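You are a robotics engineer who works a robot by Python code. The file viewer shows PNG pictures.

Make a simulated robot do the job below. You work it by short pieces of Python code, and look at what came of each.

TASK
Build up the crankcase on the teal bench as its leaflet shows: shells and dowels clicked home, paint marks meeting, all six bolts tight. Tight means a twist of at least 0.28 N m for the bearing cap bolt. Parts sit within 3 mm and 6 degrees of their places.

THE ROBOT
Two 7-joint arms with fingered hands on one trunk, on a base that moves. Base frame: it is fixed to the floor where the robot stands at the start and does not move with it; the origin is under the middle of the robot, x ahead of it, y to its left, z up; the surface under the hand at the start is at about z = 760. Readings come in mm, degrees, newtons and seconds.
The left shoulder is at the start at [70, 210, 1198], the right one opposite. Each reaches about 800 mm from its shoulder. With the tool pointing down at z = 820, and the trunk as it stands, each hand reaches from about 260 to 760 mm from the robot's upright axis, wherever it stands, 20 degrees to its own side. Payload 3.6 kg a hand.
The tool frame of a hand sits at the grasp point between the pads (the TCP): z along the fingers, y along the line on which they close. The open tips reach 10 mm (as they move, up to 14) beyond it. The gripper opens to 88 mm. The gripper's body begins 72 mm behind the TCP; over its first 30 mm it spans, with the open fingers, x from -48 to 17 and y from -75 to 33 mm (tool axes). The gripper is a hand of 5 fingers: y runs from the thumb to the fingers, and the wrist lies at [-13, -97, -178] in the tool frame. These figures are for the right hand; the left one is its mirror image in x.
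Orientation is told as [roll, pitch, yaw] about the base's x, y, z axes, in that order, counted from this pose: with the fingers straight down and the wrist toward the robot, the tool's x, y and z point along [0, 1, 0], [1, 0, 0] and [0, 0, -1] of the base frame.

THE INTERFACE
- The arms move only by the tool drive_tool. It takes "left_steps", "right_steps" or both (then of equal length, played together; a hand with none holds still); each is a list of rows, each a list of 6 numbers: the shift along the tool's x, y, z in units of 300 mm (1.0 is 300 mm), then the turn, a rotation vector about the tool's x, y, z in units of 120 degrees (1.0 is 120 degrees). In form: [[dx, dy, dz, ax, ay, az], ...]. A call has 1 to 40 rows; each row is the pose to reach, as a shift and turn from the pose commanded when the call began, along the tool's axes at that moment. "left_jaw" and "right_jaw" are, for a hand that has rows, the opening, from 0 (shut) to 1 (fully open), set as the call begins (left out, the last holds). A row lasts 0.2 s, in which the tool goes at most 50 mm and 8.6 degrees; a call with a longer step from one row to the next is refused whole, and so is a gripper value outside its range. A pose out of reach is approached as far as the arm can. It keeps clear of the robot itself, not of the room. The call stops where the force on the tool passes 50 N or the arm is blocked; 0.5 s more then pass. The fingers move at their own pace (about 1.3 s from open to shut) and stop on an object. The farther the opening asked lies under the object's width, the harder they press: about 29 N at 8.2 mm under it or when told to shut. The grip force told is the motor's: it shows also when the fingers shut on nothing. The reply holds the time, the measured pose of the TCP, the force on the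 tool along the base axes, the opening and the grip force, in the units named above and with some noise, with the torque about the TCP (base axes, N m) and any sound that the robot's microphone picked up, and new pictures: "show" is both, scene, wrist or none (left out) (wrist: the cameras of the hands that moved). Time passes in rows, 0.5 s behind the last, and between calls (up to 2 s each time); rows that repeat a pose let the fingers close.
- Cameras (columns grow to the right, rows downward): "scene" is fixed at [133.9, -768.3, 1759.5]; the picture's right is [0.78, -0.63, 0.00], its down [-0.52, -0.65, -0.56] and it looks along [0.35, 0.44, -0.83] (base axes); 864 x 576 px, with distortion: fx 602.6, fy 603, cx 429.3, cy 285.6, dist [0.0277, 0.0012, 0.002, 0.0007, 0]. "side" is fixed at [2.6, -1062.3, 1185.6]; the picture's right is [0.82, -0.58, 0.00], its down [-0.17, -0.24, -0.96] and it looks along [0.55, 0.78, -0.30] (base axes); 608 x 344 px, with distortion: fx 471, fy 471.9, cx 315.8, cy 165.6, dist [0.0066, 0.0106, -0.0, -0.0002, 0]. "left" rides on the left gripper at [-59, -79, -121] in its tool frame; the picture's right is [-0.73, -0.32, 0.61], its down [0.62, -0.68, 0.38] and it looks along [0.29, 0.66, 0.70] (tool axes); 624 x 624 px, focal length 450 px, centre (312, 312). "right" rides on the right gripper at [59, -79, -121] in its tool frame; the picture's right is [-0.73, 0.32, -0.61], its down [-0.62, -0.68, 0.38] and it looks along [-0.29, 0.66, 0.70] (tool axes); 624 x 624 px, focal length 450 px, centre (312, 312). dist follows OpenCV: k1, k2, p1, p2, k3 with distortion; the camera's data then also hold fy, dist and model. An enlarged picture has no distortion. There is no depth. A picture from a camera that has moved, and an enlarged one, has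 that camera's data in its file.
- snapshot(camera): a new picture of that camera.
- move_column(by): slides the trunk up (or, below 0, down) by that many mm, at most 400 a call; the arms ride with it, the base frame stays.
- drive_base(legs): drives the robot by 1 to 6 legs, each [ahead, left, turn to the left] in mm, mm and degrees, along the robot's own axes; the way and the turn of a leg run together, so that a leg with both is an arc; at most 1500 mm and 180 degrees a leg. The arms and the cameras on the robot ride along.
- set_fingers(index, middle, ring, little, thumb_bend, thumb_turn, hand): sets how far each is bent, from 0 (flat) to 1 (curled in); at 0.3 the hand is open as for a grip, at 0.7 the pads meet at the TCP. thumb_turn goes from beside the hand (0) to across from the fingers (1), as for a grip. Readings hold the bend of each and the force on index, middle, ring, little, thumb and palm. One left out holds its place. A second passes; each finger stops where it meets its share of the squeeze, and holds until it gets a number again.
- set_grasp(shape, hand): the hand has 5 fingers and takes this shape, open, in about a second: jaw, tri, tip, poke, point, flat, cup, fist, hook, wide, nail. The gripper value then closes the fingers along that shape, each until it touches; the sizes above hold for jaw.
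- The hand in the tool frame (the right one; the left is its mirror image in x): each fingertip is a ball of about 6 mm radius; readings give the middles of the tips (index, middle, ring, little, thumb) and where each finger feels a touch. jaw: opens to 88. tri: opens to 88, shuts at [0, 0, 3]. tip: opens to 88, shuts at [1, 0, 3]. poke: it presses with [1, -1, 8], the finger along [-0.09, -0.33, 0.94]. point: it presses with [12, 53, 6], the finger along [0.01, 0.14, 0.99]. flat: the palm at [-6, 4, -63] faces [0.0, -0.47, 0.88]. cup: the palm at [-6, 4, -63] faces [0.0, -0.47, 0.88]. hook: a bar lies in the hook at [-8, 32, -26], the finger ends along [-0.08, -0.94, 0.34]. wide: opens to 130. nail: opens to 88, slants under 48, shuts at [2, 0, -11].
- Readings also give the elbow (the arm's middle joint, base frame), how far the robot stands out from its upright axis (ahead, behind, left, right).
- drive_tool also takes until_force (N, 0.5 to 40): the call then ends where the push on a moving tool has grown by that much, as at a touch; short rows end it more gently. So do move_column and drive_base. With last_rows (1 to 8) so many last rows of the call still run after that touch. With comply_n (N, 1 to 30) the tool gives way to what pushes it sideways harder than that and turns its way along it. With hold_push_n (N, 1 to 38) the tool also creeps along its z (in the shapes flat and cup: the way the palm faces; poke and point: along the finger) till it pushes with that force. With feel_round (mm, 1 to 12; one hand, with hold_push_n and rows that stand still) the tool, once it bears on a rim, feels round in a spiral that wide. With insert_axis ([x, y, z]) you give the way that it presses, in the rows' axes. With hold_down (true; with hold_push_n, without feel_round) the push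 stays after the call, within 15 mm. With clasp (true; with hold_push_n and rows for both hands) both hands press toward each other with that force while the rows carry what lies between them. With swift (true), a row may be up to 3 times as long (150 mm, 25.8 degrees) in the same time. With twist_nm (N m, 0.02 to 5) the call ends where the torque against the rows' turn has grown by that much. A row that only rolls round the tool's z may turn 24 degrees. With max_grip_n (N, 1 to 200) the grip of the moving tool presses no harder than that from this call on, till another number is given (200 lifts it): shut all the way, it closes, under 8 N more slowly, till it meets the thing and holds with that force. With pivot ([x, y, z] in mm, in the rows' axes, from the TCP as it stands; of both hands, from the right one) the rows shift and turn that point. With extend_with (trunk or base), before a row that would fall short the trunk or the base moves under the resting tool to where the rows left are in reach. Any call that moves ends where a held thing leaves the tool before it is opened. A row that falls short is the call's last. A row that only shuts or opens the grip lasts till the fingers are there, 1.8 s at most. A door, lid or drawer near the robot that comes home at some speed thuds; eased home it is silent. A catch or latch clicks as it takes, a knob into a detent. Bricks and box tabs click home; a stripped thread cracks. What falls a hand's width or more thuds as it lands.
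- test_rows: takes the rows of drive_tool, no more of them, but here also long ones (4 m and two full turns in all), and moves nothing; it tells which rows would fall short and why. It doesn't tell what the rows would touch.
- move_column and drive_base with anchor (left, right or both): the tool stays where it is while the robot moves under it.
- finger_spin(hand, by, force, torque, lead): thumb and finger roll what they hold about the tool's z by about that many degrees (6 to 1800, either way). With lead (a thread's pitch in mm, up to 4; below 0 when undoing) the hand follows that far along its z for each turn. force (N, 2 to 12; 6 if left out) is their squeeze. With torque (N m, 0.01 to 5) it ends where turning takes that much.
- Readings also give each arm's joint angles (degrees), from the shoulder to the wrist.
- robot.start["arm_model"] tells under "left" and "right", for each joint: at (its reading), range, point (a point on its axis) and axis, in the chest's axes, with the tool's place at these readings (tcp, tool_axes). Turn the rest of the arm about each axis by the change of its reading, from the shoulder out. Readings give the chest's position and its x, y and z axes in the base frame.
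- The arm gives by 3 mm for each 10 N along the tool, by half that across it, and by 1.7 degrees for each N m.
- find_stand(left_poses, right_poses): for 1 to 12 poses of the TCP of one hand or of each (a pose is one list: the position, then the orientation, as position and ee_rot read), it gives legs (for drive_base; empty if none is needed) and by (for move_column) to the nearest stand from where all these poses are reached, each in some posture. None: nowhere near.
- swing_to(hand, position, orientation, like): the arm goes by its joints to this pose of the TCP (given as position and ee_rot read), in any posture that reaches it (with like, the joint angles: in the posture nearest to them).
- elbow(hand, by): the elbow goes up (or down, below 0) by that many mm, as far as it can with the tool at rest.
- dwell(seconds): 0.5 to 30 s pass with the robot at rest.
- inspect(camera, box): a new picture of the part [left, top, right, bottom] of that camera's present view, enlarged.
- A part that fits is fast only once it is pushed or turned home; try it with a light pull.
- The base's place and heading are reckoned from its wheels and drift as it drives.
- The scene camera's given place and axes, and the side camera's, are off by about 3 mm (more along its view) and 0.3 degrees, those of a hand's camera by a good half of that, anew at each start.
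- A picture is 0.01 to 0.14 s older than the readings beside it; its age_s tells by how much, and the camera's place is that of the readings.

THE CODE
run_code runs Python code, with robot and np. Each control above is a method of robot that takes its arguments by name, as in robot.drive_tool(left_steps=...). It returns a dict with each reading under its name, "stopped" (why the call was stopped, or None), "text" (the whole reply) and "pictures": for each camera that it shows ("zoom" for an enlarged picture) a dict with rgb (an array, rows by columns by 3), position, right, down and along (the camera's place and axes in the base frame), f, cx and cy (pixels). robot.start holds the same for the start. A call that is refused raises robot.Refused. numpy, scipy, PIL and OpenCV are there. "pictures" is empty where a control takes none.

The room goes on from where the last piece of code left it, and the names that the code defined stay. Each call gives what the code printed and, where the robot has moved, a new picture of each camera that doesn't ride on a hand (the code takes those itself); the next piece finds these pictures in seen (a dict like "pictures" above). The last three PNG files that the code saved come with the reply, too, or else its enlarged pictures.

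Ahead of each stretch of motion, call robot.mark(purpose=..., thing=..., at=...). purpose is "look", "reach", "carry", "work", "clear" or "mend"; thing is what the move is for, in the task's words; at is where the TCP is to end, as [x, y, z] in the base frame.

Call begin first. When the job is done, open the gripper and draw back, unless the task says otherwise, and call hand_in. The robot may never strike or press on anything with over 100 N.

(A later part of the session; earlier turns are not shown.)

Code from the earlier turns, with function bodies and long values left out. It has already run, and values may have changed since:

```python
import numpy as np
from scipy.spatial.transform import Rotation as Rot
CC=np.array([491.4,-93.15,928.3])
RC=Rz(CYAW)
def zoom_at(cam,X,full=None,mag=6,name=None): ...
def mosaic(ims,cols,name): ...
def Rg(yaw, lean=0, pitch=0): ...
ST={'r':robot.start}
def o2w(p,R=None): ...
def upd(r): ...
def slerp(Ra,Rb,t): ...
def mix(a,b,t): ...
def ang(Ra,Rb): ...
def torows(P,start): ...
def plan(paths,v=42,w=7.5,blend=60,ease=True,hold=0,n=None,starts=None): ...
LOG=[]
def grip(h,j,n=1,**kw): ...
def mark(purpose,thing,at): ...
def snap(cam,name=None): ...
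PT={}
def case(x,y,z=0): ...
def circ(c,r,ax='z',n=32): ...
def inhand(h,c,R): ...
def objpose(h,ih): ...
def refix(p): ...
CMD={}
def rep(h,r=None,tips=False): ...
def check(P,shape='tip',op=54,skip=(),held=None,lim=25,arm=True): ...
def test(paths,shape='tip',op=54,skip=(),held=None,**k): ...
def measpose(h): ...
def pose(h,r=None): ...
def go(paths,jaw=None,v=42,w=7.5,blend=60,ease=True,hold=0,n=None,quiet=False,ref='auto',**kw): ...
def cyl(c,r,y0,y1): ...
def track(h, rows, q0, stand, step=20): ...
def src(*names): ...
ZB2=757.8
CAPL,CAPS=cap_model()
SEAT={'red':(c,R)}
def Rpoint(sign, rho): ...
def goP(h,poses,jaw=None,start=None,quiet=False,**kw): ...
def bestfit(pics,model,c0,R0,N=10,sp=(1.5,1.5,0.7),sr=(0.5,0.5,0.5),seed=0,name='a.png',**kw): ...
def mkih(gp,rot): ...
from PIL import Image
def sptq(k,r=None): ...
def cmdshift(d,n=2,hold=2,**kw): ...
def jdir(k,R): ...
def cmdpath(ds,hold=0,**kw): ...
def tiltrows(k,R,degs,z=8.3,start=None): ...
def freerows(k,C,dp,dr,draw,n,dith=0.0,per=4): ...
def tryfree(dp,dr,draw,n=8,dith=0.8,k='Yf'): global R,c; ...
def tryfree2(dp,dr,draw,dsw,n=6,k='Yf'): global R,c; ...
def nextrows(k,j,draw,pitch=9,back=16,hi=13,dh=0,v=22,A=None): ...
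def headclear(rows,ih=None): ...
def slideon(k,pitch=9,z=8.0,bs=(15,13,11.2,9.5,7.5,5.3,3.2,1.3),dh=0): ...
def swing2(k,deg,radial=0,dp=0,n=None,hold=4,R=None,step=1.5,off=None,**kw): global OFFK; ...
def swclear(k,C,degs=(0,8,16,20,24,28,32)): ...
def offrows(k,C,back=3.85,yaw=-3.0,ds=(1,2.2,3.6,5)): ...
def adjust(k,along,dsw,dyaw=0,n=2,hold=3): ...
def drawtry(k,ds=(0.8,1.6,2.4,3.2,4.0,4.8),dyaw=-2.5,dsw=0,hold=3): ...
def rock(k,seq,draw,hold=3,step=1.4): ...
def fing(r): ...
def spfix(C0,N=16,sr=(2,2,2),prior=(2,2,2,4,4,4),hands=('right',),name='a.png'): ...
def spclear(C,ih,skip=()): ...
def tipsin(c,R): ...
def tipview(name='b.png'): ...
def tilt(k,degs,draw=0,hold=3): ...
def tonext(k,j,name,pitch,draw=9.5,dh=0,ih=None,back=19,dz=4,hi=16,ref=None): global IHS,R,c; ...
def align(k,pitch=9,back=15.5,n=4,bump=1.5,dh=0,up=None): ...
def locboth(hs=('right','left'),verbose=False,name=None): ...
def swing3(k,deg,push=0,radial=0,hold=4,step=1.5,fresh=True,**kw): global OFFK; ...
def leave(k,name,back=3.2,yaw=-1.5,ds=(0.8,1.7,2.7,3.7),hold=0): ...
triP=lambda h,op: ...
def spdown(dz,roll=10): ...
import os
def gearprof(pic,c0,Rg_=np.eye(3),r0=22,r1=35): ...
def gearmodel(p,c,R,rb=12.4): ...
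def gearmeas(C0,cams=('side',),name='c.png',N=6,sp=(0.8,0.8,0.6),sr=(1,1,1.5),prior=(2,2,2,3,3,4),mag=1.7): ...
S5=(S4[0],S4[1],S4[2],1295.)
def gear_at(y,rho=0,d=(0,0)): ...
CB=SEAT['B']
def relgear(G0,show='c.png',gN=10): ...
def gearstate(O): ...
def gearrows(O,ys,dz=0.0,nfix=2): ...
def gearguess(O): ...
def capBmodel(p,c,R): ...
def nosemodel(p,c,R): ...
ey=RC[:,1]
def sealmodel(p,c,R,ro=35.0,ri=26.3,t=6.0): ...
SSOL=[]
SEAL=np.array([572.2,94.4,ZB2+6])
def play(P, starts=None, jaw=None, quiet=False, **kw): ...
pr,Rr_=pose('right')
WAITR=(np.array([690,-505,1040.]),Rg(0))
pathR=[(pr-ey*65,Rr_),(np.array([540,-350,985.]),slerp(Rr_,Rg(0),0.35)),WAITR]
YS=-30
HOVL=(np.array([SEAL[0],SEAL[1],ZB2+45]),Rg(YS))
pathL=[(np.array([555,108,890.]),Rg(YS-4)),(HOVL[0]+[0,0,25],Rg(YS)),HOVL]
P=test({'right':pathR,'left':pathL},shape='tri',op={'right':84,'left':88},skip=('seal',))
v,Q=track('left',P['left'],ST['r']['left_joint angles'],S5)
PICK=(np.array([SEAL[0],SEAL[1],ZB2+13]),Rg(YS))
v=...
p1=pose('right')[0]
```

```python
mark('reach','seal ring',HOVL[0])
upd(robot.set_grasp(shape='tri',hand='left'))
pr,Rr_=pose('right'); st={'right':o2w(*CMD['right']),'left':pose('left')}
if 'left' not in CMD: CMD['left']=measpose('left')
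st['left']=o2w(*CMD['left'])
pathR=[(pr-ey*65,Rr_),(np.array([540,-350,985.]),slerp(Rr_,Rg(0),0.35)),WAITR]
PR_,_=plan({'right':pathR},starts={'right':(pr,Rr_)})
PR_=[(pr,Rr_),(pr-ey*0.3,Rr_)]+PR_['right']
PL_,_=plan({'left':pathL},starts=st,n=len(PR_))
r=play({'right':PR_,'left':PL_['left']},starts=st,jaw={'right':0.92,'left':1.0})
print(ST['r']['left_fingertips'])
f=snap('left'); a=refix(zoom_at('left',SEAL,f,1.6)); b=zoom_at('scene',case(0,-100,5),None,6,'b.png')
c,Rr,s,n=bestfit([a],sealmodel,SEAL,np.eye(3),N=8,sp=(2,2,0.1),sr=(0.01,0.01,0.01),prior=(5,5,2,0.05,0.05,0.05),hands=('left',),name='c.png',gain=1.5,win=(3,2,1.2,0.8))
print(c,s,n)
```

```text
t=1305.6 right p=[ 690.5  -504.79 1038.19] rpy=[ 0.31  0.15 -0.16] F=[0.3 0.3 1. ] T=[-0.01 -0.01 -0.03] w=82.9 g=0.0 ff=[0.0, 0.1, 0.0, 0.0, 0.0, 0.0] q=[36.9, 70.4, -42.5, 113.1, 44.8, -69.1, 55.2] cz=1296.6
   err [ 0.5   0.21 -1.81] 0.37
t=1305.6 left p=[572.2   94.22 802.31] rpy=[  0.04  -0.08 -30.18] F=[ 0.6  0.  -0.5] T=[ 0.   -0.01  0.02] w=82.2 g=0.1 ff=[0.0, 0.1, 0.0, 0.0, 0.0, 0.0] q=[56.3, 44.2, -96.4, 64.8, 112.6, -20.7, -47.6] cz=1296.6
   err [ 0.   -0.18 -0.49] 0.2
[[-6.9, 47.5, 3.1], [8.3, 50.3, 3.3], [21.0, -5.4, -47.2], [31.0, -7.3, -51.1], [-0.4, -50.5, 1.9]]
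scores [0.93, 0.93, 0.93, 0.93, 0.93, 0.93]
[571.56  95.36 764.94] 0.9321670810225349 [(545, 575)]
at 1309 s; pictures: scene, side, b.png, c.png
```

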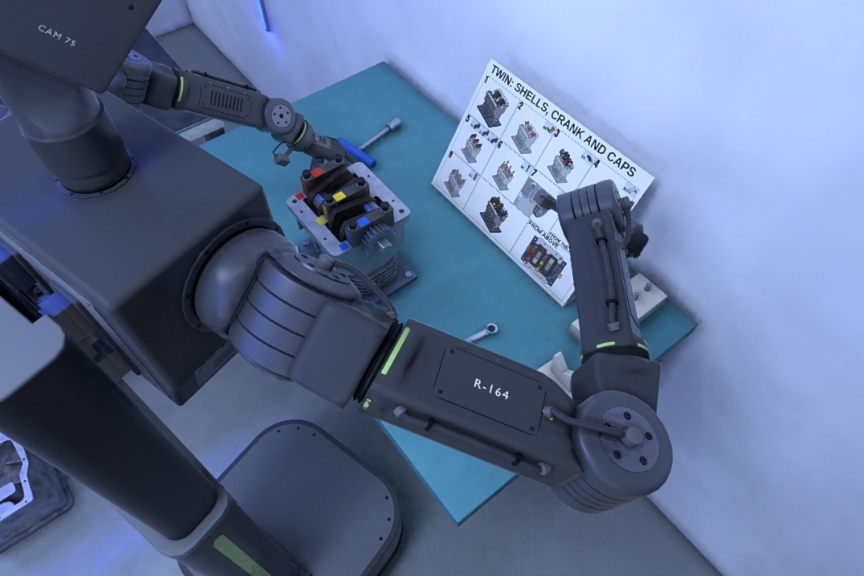

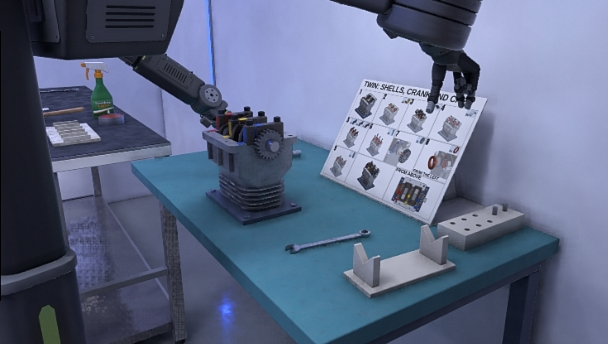

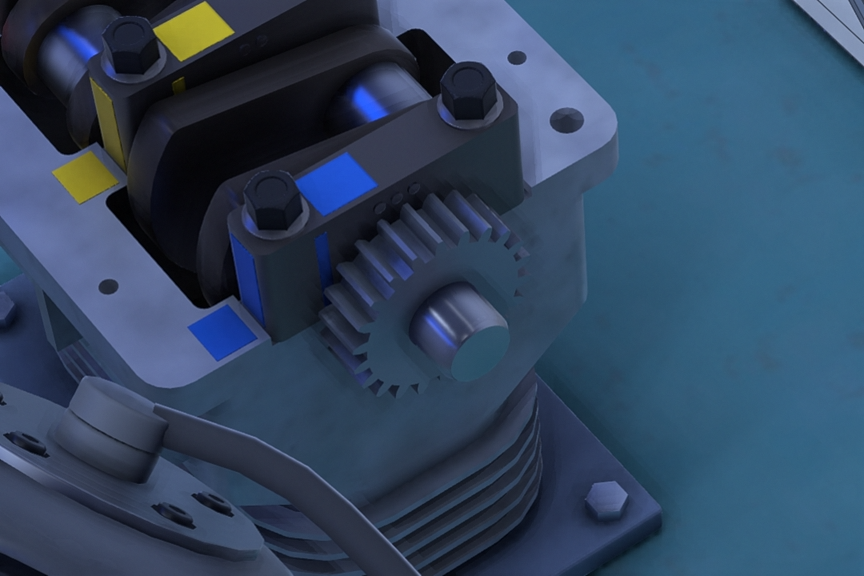

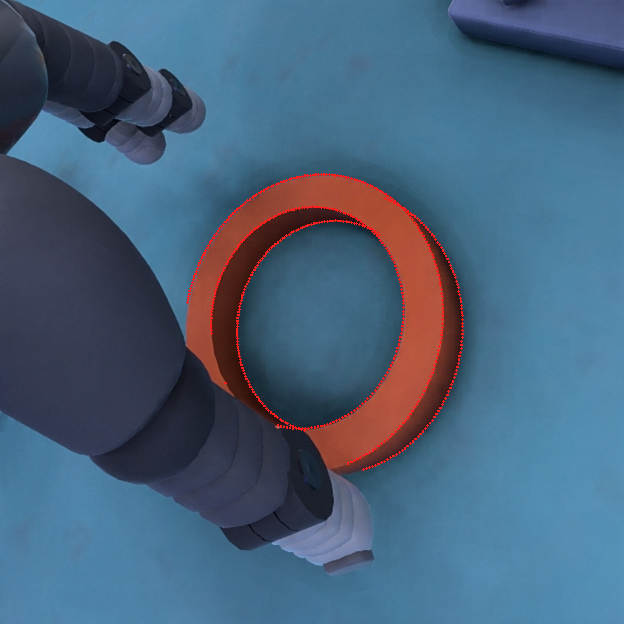

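```python
SEAL=c.copy(); pl,Rl=pose('left'); Rk=Rg(YS)
tgt=np.r_[(SEAL-Rk@np.array([0.5,-1.0,0]))[:2],SEAL[2]-6+13.0]
mark('reach','seal ring',tgt)
rows=[(np.r_[tgt[:2],z],Rk) for z in (796,788,781,776.5,774,772.8,tgt[2],tgt[2]-0.8,tgt[2]-1.6)]
r=goP('left',rows,until_force=2.5); print(tgt); rep('left',tips=True)
f=snap('left'); a=refix(zoom_at('left',SEAL,f,1.4))
c,Rr,s,n=bestfit([a],sealmodel,SEAL,np.eye(3),N=6,sp=(1,1,0.5),sr=(0.01,0.01,0.01),prior=(5,5,2,0.05,0.05,0.05),hands=('left',),name='c.png',gain=1.5,win=(3,2,1.2,0.8))
print(c,s,n, inhand('left',c,Rr) if False else pose('left')[1].T@(c-pose('left')[0]))
```

```text
t=1311.6 left p=[572.36  95.62 771.28] rpy=[ -0.     0.04 -29.81] F=[-0.4  0.5 -0.2] T=[ 0.01 -0.02 -0.01] w=82.2 g=0.0 ff=[0.0, 0.1, 0.1, 0.0, 0.1, 0.0] q=[51.7, 40.1, -92.7, 57.0, 118.4, -21.2, -56.7] cz=1293.9
[572.18  94.43 771.94]
t=1311.6 left p=[572.36  95.62 771.28] rpy=[ -0.     0.04 -29.81] F=[-0.4  0.5 -0.2] T=[ 0.01 -0.02 -0.01] w=82.2 g=0.0 ff=[0.0, 0.1, 0.1, 0.0, 0.1, 0.0] q=[51.7, 40.1, -92.7, 57.0, 118.4, -21.2, -56.7] cz=1293.9
  tips [[-6.9, 47.5, 3.1], [8.3, 50.3, 3.3], [21.0, -5.4, -47.2], [31.0, -7.3, -51.1], [-0.4, -50.5, 1.9]] bend [0.31, 0.3, 0.95, 0.96, 0.34, 0.98]
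scores [0.91, 0.91, 0.91, 0.91, 0.91, 0.91]
[571.34  97.06 765.25] 0.9138394617279642 [(441, 473)] [ 0.74 -1.59  6.03]
at 1314 s; pictures: scene, side, c.png
```

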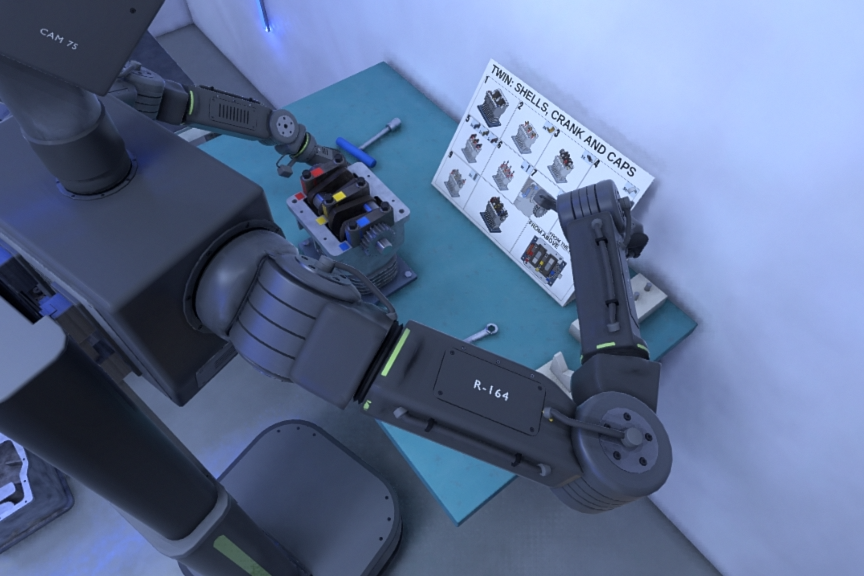

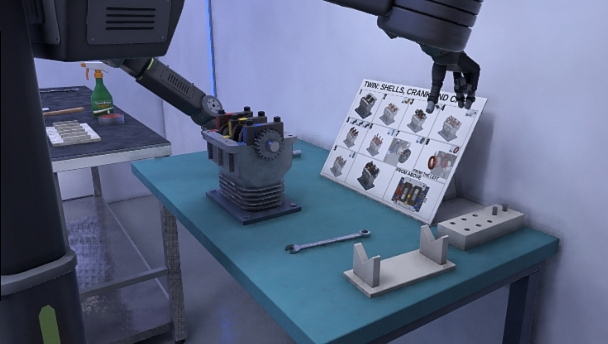

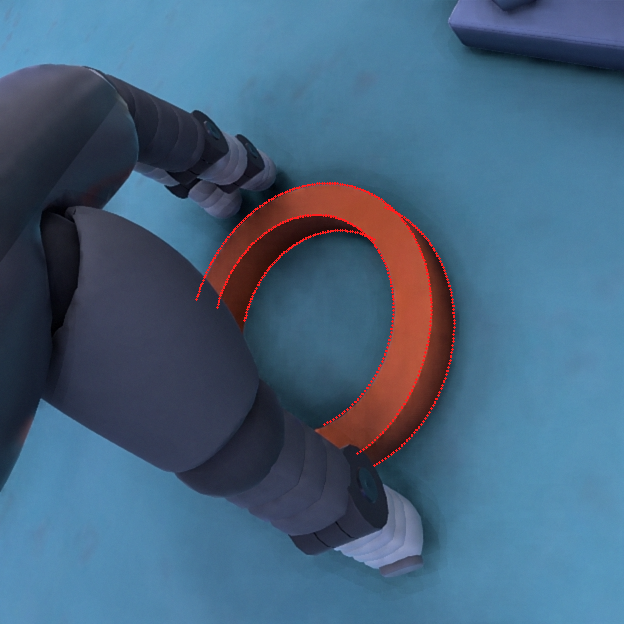

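```python
r=grip('left',0.0,n=1,max_grip_n=10)
f=snap('left'); a=refix(zoom_at('left',c,f,1.4))
c2,Rr,s,n=bestfit([a],sealmodel,c,np.eye(3),N=6,sp=(1,1,0.5),sr=(1,1,0.01),prior=(5,5,2,3,3,0.05),hands=('left',),name='c.png',gain=1.5,win=(3,2,1.2,0.8))
pl,Rl=pose('left'); print(c2,s,n, Rl.T@(c2-pl), Rl.T@Rr[:,2])
```

```text
t=1316.9 left p=[572.5   95.66 771.32] rpy=[  0.03   0.04 -29.81] F=[ 0.1 -0.2  0. ] T=[ 0.01  0.   -0.01] w=71.0 g=1.4 ff=[0.0, 0.6, 0.0, 0.1, 0.3, 0.0] q=[51.7, 40.1, -92.7, 56.9, 118.4, -21.1, -56.7] cz=1293.9
  tips [[-8.5, 44.9, 4.2], [7.4, 34.1, 2.7], [21.0, -5.4, -47.2], [31.0, -7.3, -51.1], [0.3, -41.8, 3.1]] bend [0.33, 0.44, 0.95, 0.96, 0.37, 0.98]
scores [0.87, 0.87, 0.87, 0.87, 0.87, 0.87]
[571.22  97.23 764.66] 0.8629550321199143 [(403, 457)] [ 0.73 -1.89  6.66] [-0.   -0.01 -1.  ]
at 1317 s; pictures: scene, side, c.png
```

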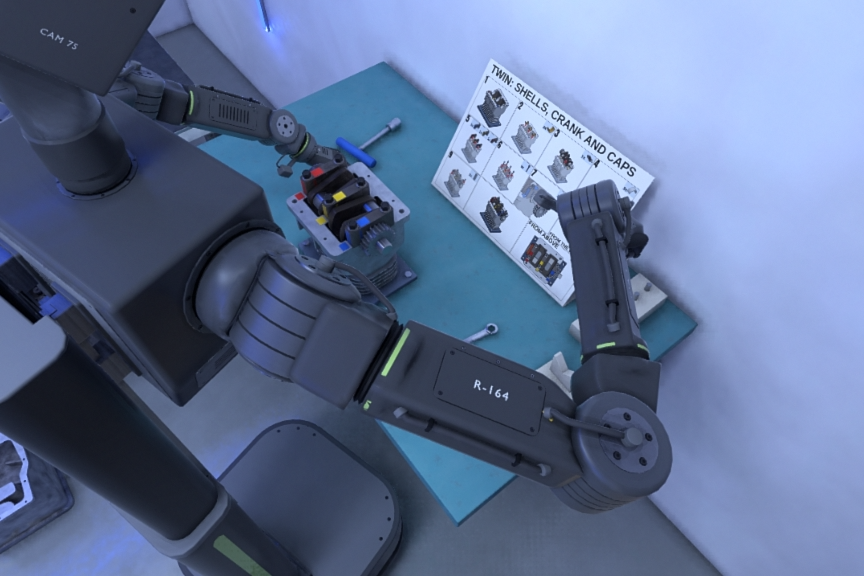

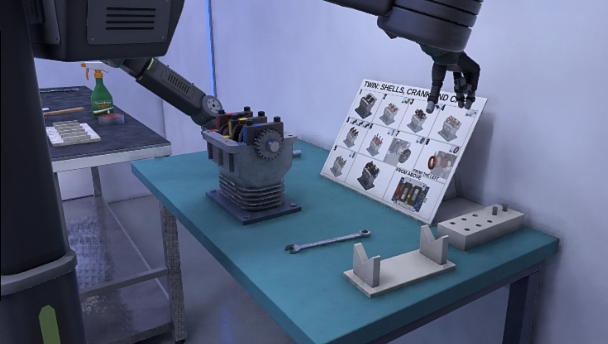

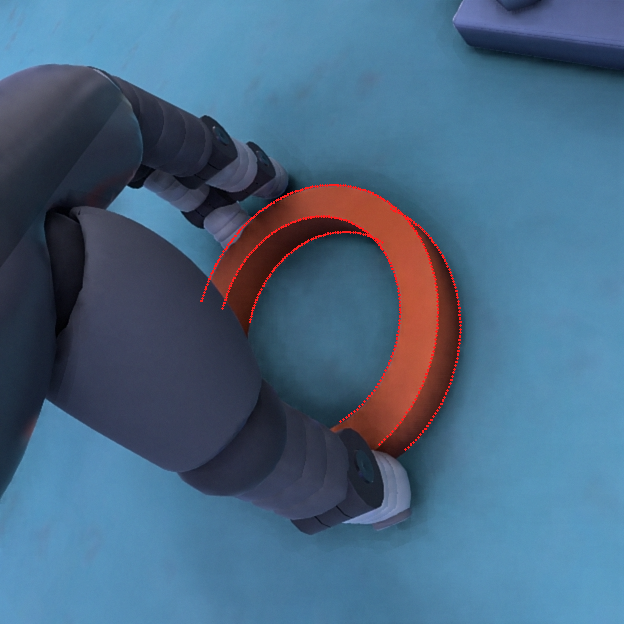

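```python
pc,Rc_=o2w(*CMD['left'])
r=goP('left',[(pc+[0,0,0.7],Rc_)]*4,start=(pc,Rc_),quiet=True); rep('left',tips=True); print([l for l in r['text'].split('\n') if 'touch' in l])
```

```text
t=1318.1 left p=[572.35  94.23 771.24] rpy=[ -0.04   0.02 -29.83] F=[-0.1  0.5  0.5] T=[ 0.01  0.01 -0.03] w=68.9 g=10.1 ff=[2.8, 5.1, 0.0, 0.1, 7.5, 0.0] q=[51.8, 40.1, -92.8, 57.0, 118.4, -21.1, -56.6] cz=1293.9
  tips [[-7.0, 38.9, 5.4], [7.0, 32.9, 3.3], [21.1, -6.7, -53.3], [30.4, -5.9, -57.1], [-0.2, -39.0, 2.9]] bend [0.37, 0.45, 1.0, 1.0, 0.39, 0.99]
['left_touch: [[-8.0, 32.7, -1.3], [6.5, 29.8, 3.5], -, -, [1.6, -34.7, 2.7]]']
at 1318 s; pictures: scene, side
```

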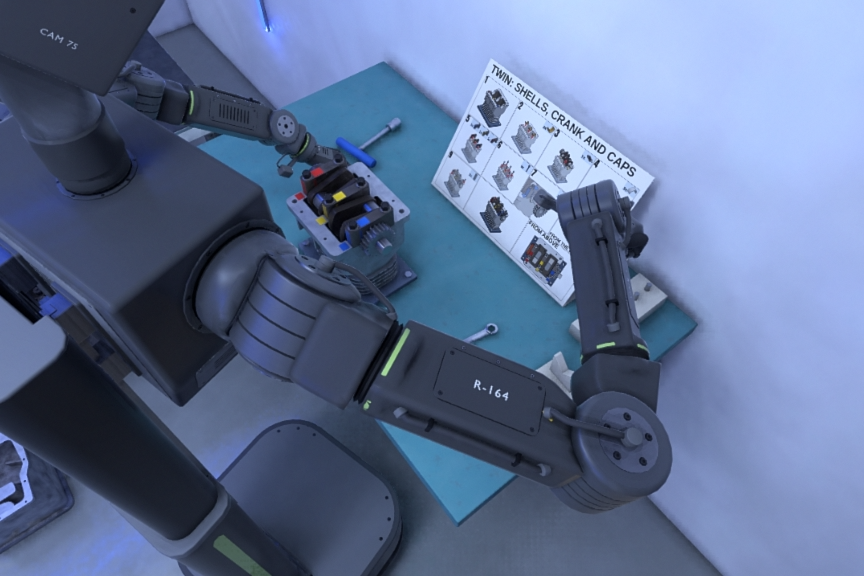

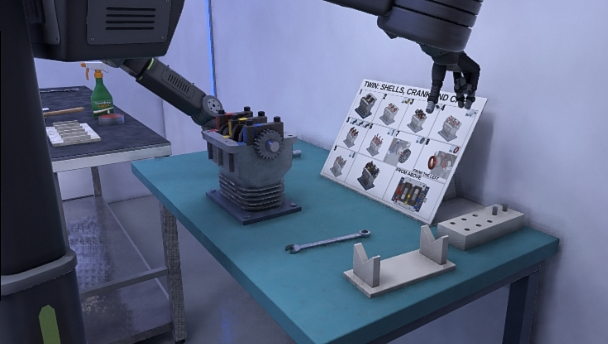

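```python
def sealmeas(G0,name='c.png',mag=1.4,prior=(4,4,3,5,5,0.05),N=8,sr=(1.5,1.5,0.01),extra=()):
    f=snap('left'); a=refix(zoom_at('left',G0[0],f,mag))
    c2,Rr,s,n=bestfit([a],sealmodel,*G0,N=N,sp=(1,1,0.7),sr=sr,prior=prior,hands=('left',),name=name,gain=1.5,win=(3,2,1.2,0.8),extra=extra)
    pl,Rl=pose('left'); print('seal',c2.round(2),round(s,2),n,'in hand',(Rl.T@(c2-pl)).round(2),'axis',(Rl.T@Rr[:,2]).round(3)); return c2,Rr
G=sealmeas((c2,np.eye(3)))
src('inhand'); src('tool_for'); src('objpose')
```

```text
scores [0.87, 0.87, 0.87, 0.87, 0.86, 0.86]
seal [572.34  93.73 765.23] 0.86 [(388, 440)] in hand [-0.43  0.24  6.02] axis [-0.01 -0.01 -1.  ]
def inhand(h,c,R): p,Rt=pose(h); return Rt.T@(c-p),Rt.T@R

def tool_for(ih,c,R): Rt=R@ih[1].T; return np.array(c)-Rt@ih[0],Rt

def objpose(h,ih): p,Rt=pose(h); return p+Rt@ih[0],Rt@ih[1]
at 1318 s; pictures: c.png
```

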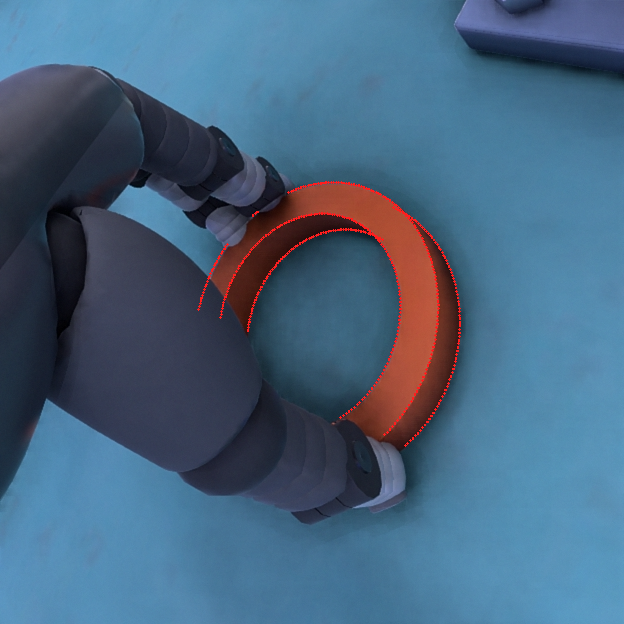

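```python
IHS=inhand('left',*G)
mark('carry','seal ring to the rear flange of the crank',case(0,125,0))
pc,Rc_=o2w(*CMD['left'])
r=goP('left',[(pc+[0,0,z],Rc_) for z in (4,14,28,40)],start=(pc,Rc_),quiet=True); rep('left',tips=True); print([l for l in r['text'].split('\n') if 'touch' in l])
G=sealmeas(objpose('left',IHS))
```

```text
t=1319.4 left p=[572.78  94.91 810.98] rpy=[  0.05   0.08 -29.82] F=[ 0.1  0.9 -0.6] T=[0.02 0.01 0.  ] w=68.5 g=10.0 ff=[2.3, 5.3, 0.0, 0.0, 7.5, 0.1] q=[59.4, 45.4, -99.9, 67.6, 111.3, -19.7, -43.5] cz=1293.9
  tips [[-7.0, 38.9, 5.4], [7.0, 32.9, 3.3], [21.7, -4.1, -55.1], [30.7, -4.8, -58.9], [-0.2, -39.0, 2.9]] bend [0.37, 0.45, 1.0, 1.0, 0.4, 0.99]
['left_touch: [[-8.4, 33.3, 0.1], [7.3, 29.7, 2.5], -, -, [-0.2, -34.7, 3.0]]']
scores [0.84, 0.83, 0.83, 0.82, 0.82, 0.82]
seal [573.35  95.82 803.68] 0.81 [(351, 421)] in hand [1.06 0.05 7.3 ] axis [-0.05 -0.01 -1.  ]
at 1319 s; pictures: scene, side, c.png
```

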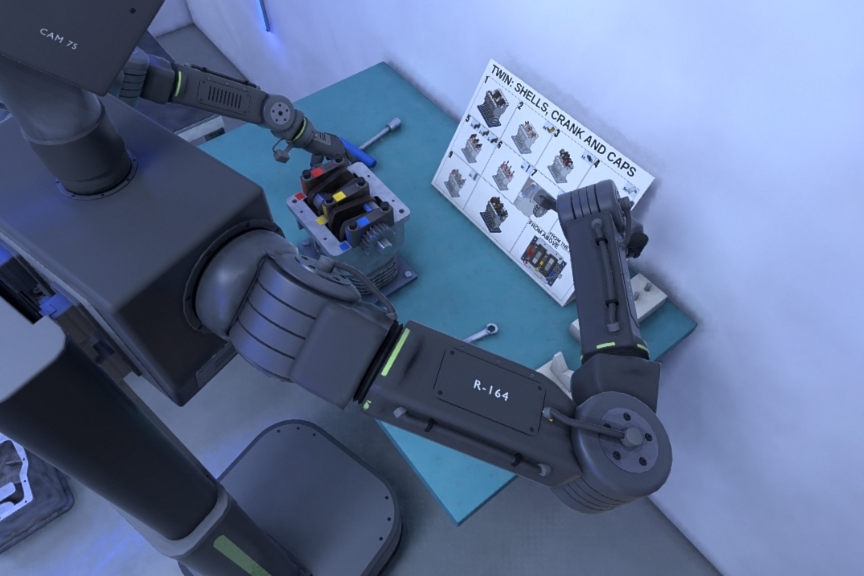

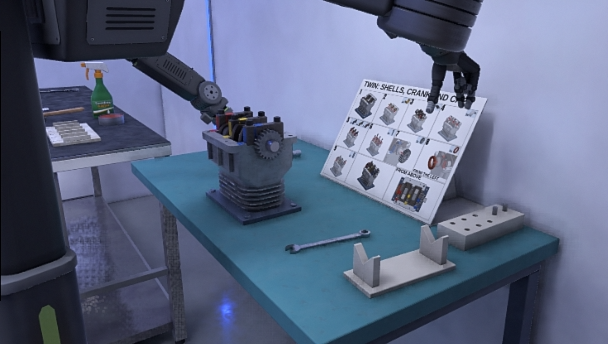

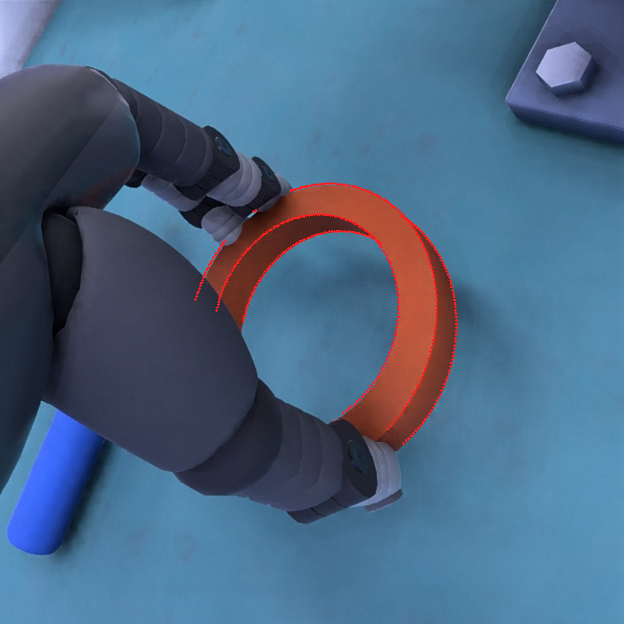

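```python
IHS=inhand('left',*G)
Rp=Rpoint(-1,30)
ax=Rp@IHS[1][:,2]; Qf=Rot.align_vectors([RC[:,1]],[ax*np.sign(ax@RC[:,1])])[0].as_matrix(); Rp2=Qf@Rp
OFFL=np.array([4.0,-3.5,1.0])
pre=case(0,126,0)+OFFL-Rp2@IHS[0]
path=[(np.array([545,105,880.]),slerp(Rg(YS),Rp2,0.5)),(pre+ey*28+[4,0,-4],slerp(Rg(YS),Rp2,0.93)),(pre,Rp2)]
held={'left':np.array([[IHS[0][0]+30*np.cos(t),30*np.sin(t),IHS[0][2],7.5] for t in np.linspace(0,2*np.pi,16)])}
P=test({'left':path},shape='tri',op=70,skip=('seal',),held=held,v=36,w=7)
v,Q=track('left',P['left'],ST['r']['left_joint angles'],S5); print(v,Q[-1].round())
```

```text
18 rows: ['every row is in reach']
left hand clearance {'kflange': (5.6, 17, (31, 0, 7))} 
   arm (min,max over elbow, row) {} 
   margins [54, 51, 46, 43, 42, 39, 35, 32, 29, 26, 23, 22, 21, 21, 21, 21, 21, 21]
16.98551294242607 [ 22.  50. -47.  69. 146. -58.   4.]
at 1319 s; pictures: scene, side
```

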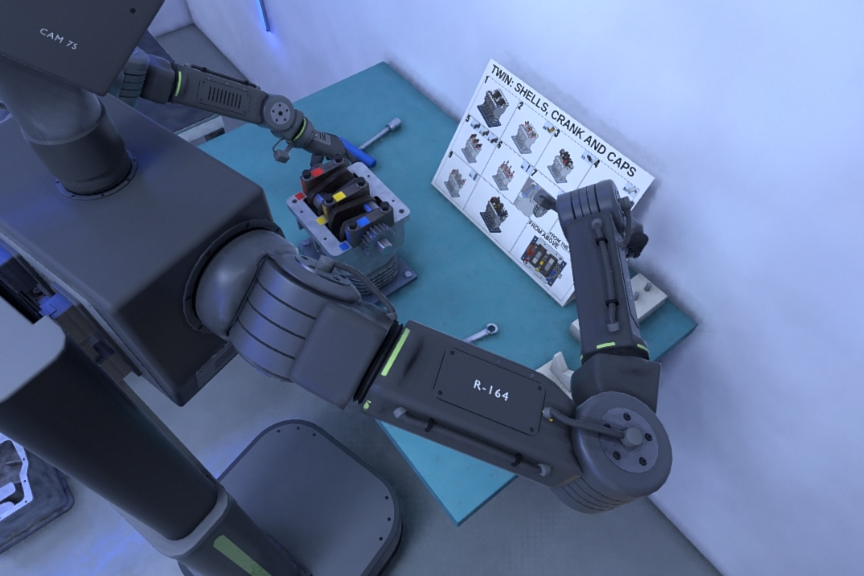

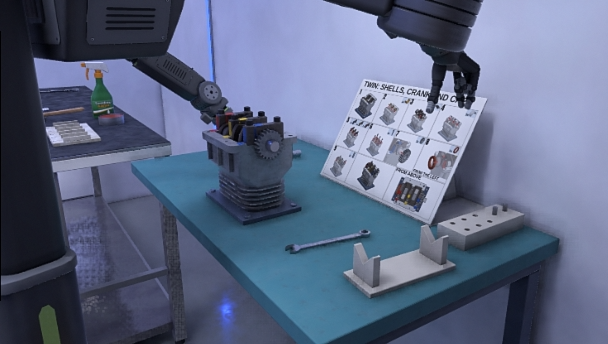

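```python
r=go({'left':path},v=36,w=7); rep('left',tips=True); print([l for l in r['text'].split('\n') if 'touch' in l])
G=sealmeas(objpose('left',IHS)); print(RC.T@(G[0]-CC), RC.T@G[1][:,2])
b=zoom_at('scene',case(0,115,5),None,6,'b.png')
```

```text
t=1323.6 left p=[498.39  36.78 930.17] rpy=[-93.38  30.1   -2.08] F=[-1.1 -0.2 -0.5] T=[-0.01  0.01 -0.02] w=67.2 g=10.2 ff=[0.4, 6.3, 0.0, 0.1, 6.4, 0.0] q=[20.3, 49.0, -42.9, 69.2, 143.9, -59.4, 5.3] cz=1295.1
   err [-1.08  0.51  0.37] 0.17 meas-cmd [-1.48  0.67  0.51] 0.23 rows 18
t=1323.6 left p=[498.39  36.78 930.17] rpy=[-93.38  30.1   -2.08] F=[-1.1 -0.2 -0.5] T=[-0.01  0.01 -0.02] w=67.2 g=10.2 ff=[0.4, 6.3, 0.0, 0.1, 6.4, 0.0] q=[20.3, 49.0, -42.9, 69.2, 143.9, -59.4, 5.3] cz=1295.1
  tips [[-7.8, 40.4, 5.3], [7.8, 34.4, 3.3], [21.9, -3.6, -55.1], [30.7, -4.8, -58.9], [0.1, -38.0, 3.0]] bend [0.37, 0.44, 1.0, 1.0, 0.4, 0.99]
['left_touch: [[-7.1, 34.4, -0.2], [8.1, 31.8, 3.3], -, -, [-0.3, -34.4, 2.8]]']
scores [0.82, 0.81, 0.81, 0.81, 0.81, 0.81]
seal [499.12  30.37 930.77] 0.81 [(367, 442)] in hand [-0.62  0.53  6.43] axis [-0.03  0.   -1.  ]
[  4.22 124.02   2.56] [-0.    1.   -0.03]
at 1324 s; pictures: scene, side, c.png, b.png
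```

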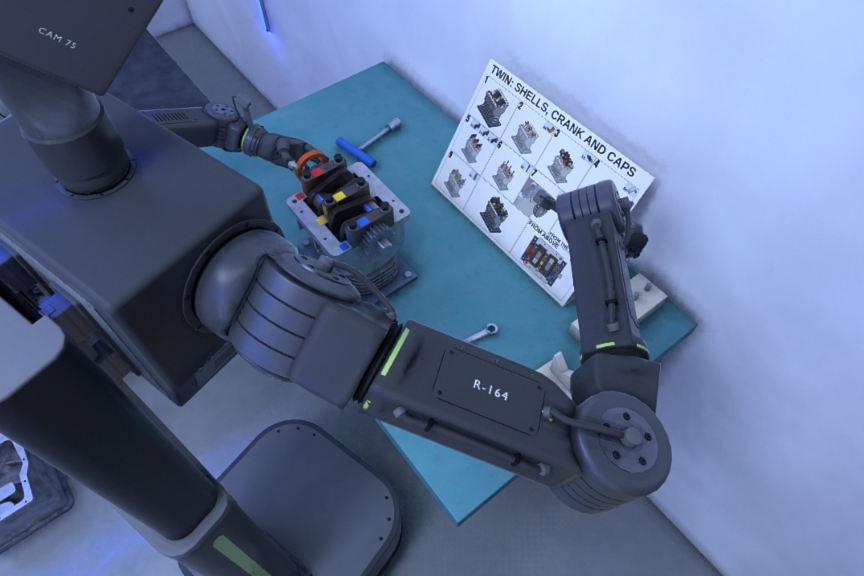

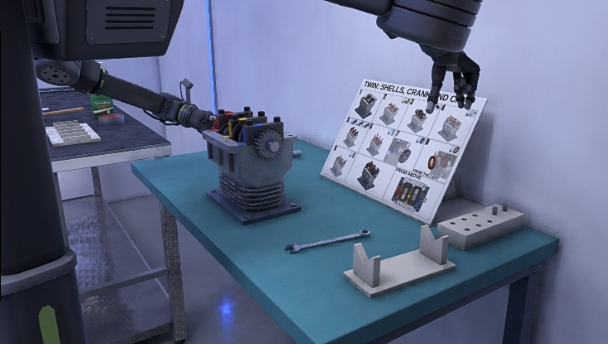

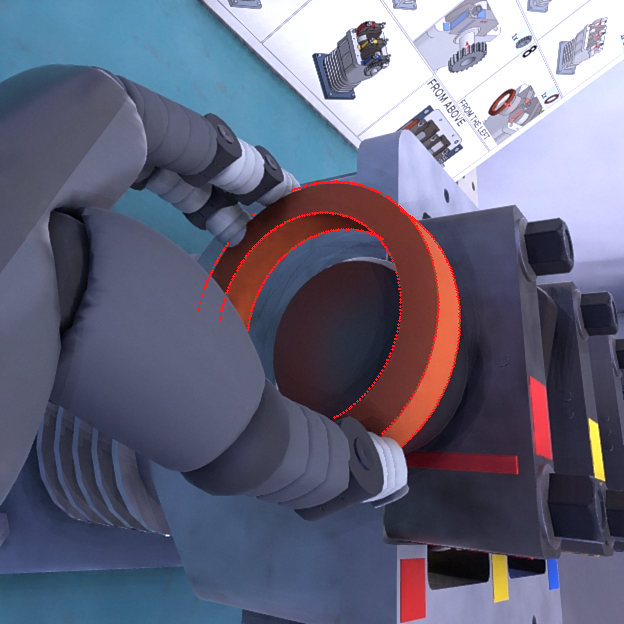

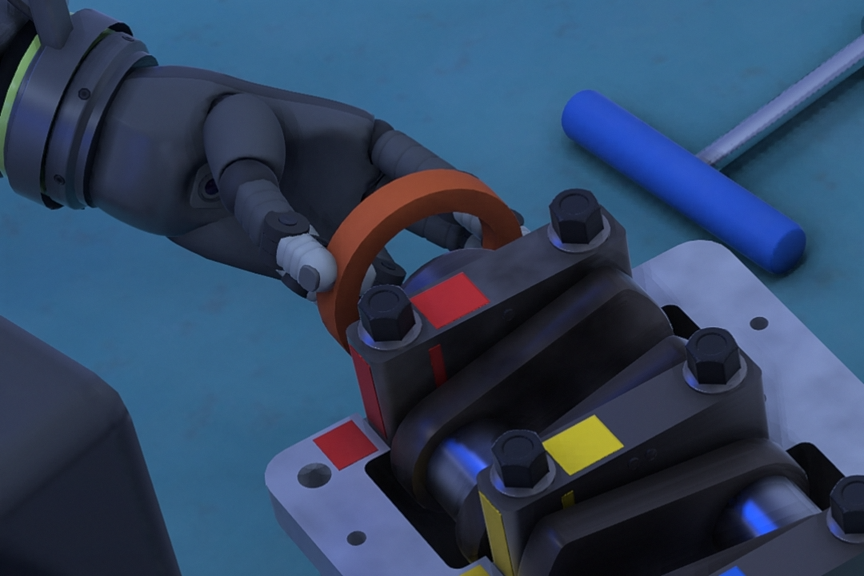

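```python
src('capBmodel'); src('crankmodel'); print(CB, SEAT['R'], SEAT['B']); print(RC.T@(SEAT['R'][0]-CC), RC.T@(SEAT['B'][0]-CC)); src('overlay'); print(len(CAPL),[np.array(l).round(1).tolist() for l in CAPL if len(l)<8][:20])
```

```text
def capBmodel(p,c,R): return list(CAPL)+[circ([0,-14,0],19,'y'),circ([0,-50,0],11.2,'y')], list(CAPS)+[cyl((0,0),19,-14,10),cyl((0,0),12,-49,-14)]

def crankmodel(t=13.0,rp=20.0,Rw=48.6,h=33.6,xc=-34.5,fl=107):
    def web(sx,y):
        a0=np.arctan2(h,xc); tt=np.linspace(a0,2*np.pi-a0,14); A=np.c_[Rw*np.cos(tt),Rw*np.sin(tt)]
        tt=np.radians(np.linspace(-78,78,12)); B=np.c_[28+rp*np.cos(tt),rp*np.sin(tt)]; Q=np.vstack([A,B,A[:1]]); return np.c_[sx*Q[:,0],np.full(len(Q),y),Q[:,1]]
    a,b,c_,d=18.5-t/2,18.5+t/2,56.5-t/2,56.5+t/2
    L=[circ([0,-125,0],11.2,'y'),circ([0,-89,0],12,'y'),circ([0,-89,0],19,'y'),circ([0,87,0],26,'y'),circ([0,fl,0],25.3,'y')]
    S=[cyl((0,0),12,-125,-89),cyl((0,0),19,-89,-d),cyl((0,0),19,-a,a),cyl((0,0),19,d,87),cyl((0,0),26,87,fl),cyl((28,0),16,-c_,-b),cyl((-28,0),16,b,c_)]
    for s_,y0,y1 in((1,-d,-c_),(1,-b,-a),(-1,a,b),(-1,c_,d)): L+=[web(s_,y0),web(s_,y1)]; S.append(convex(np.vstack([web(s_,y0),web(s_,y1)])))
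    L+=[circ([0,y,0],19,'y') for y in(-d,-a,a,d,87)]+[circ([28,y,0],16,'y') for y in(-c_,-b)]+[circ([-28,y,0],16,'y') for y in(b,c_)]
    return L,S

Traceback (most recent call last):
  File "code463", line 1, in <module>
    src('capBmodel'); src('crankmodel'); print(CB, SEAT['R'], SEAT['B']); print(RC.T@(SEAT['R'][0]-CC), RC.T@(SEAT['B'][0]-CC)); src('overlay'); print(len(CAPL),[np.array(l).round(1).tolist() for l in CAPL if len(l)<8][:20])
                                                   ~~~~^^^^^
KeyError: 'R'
at 1324 s; pictures: none, as the robot has not moved
```

```python
print(CB); print({k:(RC.T@(np.array(v[0])-CC)).round(2) for k,v in SEAT.items()}); print(RC.T@(CB[0]-CC)); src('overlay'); print(len(CAPL),[np.array(l).round(1).tolist() for l in CAPL if len(l)<8][:20]); print([ (len(l),np.array(l).min(0).round(1),np.array(l).max(0).round(1)) for l in CAPL if len(l)>=8])
print({k:(RC.T@(v-CC)).round(2) for k,v in PT.items()})
```

```text
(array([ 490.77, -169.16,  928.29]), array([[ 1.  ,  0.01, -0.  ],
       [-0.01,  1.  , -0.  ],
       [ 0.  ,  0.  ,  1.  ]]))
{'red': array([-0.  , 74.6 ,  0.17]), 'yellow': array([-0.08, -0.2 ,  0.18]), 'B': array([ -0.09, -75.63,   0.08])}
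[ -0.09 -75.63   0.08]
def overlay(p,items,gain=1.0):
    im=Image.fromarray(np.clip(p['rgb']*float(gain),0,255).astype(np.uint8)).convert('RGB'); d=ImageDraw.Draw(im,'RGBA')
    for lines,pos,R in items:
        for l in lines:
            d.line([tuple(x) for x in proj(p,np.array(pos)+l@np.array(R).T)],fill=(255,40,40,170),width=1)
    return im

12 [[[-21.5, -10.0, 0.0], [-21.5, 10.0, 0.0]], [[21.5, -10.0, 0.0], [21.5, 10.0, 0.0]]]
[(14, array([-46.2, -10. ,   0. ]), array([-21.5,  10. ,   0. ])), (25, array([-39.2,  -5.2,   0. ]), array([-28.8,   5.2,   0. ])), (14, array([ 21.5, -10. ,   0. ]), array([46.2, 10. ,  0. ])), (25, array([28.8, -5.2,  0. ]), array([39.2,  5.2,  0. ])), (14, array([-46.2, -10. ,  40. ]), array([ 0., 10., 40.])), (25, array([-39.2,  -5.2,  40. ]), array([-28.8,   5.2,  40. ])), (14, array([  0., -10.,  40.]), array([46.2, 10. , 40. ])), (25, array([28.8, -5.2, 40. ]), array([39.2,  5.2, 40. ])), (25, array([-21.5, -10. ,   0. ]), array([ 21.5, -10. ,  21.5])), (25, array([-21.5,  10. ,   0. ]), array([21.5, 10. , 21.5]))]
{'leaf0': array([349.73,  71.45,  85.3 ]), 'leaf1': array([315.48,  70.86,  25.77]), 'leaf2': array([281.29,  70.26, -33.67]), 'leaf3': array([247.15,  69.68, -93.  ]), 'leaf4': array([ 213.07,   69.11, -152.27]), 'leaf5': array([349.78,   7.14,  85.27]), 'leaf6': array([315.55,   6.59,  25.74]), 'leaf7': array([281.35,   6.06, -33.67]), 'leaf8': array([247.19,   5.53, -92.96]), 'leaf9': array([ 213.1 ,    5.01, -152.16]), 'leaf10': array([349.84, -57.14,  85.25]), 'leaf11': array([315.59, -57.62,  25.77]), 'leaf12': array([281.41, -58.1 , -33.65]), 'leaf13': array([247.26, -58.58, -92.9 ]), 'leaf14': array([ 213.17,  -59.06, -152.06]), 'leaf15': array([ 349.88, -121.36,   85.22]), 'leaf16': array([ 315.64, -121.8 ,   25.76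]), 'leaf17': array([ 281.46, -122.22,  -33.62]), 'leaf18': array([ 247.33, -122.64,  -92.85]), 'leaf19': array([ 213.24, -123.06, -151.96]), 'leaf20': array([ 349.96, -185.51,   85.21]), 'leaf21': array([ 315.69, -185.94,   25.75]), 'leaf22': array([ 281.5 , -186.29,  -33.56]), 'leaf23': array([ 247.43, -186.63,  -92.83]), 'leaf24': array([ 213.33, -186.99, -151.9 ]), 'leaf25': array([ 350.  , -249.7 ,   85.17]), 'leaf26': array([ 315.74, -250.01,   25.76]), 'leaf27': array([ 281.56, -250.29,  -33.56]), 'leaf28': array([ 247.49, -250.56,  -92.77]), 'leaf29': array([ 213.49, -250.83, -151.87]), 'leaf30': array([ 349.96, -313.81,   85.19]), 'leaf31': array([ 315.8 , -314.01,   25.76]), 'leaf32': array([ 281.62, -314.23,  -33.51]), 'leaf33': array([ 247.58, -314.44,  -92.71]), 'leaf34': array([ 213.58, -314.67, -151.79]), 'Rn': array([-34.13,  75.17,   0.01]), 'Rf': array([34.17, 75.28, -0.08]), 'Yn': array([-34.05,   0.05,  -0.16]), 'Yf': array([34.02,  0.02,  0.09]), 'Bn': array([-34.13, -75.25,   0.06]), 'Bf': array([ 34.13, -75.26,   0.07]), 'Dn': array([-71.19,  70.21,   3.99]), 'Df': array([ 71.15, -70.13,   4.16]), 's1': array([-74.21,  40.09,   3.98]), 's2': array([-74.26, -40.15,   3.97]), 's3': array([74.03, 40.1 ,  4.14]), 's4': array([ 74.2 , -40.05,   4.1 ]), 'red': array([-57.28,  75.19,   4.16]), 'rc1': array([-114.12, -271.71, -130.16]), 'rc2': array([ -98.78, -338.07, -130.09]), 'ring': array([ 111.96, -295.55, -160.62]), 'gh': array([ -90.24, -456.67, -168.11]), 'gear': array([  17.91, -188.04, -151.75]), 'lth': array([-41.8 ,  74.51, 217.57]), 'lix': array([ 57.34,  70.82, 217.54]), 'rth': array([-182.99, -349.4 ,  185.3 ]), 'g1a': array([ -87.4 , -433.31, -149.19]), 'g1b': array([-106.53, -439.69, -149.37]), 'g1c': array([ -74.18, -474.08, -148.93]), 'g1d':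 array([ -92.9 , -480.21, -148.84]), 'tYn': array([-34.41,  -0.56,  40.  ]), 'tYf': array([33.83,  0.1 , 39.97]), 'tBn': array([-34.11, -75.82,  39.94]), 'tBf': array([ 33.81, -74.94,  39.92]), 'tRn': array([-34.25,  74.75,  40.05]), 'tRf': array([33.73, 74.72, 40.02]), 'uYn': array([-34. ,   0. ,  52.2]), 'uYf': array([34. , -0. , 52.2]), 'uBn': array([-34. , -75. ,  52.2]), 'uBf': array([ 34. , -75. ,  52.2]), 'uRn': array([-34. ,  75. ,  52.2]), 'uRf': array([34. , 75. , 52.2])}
at 1324 s; pictures: none, as the robot has not moved
```

```python
CR=(np.array(SEAT['red'][0]),RC.copy())
def capRmodel(p,c,R):
    fy=107-74.6
    L=[l for l in CAPL if not(len(l)==25 and abs(np.array(l)[:,0]).min()>25)]+[circ([0,fy,0],25.6,'y',48)]
    S=list(CAPS)+[cyl((0,0),26,12.4,fy-0.3),cyl((0,0),19,-10,12.4)]
    return L,S
def relseal(G0,show='c.png',gN=8):
    f=snap('left'); pr=refix(zoom_at('left',case(0,100,12),f,1.5)); ps=zoom_at('scene',case(0,100,15),None,6); out={}
    for nm,p_,pri in (('left',pr,(5,5,5,0.15,0.15,0.15)),('scene',ps,(1.5,1.5,1.5,0.1,0.1,0.1))):
        hs=('left',)
        c0=G0[0] if nm=='left' else G0[0]-out['left'][4]
        ex_=[(CR[0]+(OFFL if nm=='left' else 0),RC,capRmodel(None,None,None)[1])] if nm=='scene' else ()
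        cg,Rr,s,n=bestfit([p_],sealmodel,c0,G0[1],N=gN,sp=(1,1,1),sr=(1.2,1.2,0.01),prior=(2.5,2.5,2.5,4,4,0.05),hands=hs,extra=ex_,name='g_%s.png'%nm,gain=1.8,win=(2.0,1.3,0.9,0.6))
        cc,Rc,s2,n2=bestfit([p_],capRmodel,CR[0]+(OFFL if nm=='left' else 0),RC,N=12,sp=(2,2,2) if nm=='left' else (1,1,1),sr=(0.05,0.05,0.05),prior=pri,hands=hs,extra=[(cg,Rr,SSOL)],name='k_%s.png'%nm,gain=1.8,win=(2.5,1.5,1.0,0.6))
        Q=RC@Rc.T; c2=CR[0]+Q@(cg-cc); R2=Q@Rr; ax=R2[:,2]*np.sign(R2[1,2]); out[nm]=(c2,R2,cg,Rr,cc-CR[0],Q)
        print(nm,'seal score',round(s,2),'cap score',round(s2,2),'cap off',(cc-CR[0]).round(1),round(ang(Rc,RC),2),'| seal in case',(RC.T@(c2-CC)).round(2),'axis',(RC.T@ax).round(3).tolist())
    ims=[Image.open(x).resize((560,560) if 'left' in x else (840,560)) for x in('g_left.png','k_left.png','g_scene.png','k_scene.png')]; mosaic(ims,2,show)
    for x in('g_left.png','k_left.png','g_scene.png','k_scene.png'): os.remove(x)
    return out
O=relseal(G)
```

```text
scores [0.82, 0.82, 0.82, 0.81, 0.81, 0.81]
scores [0.79, 0.79, 0.78, 0.78, 0.54, 0.54]
left seal score 0.82 cap score 0.78 cap off [ 2.4 -3.8  1.4] 0.14 | seal in case [  1.76 127.78   1.2 ] axis [-0.001, 1.0, -0.029]
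scores [0.83, 0.82, 0.82, 0.82, 0.82, 0.81]
scores [0.41, 0.41, 0.41, 0.41, 0.4, 0.4]
scene seal score 0.84 cap score 0.42 cap off [-0.3 -0.4  0.5] 0.1 | seal in case [  2.8  129.08  -0.26] axis [0.002, 0.999, -0.033]
at 1324 s; pictures: c.png
```

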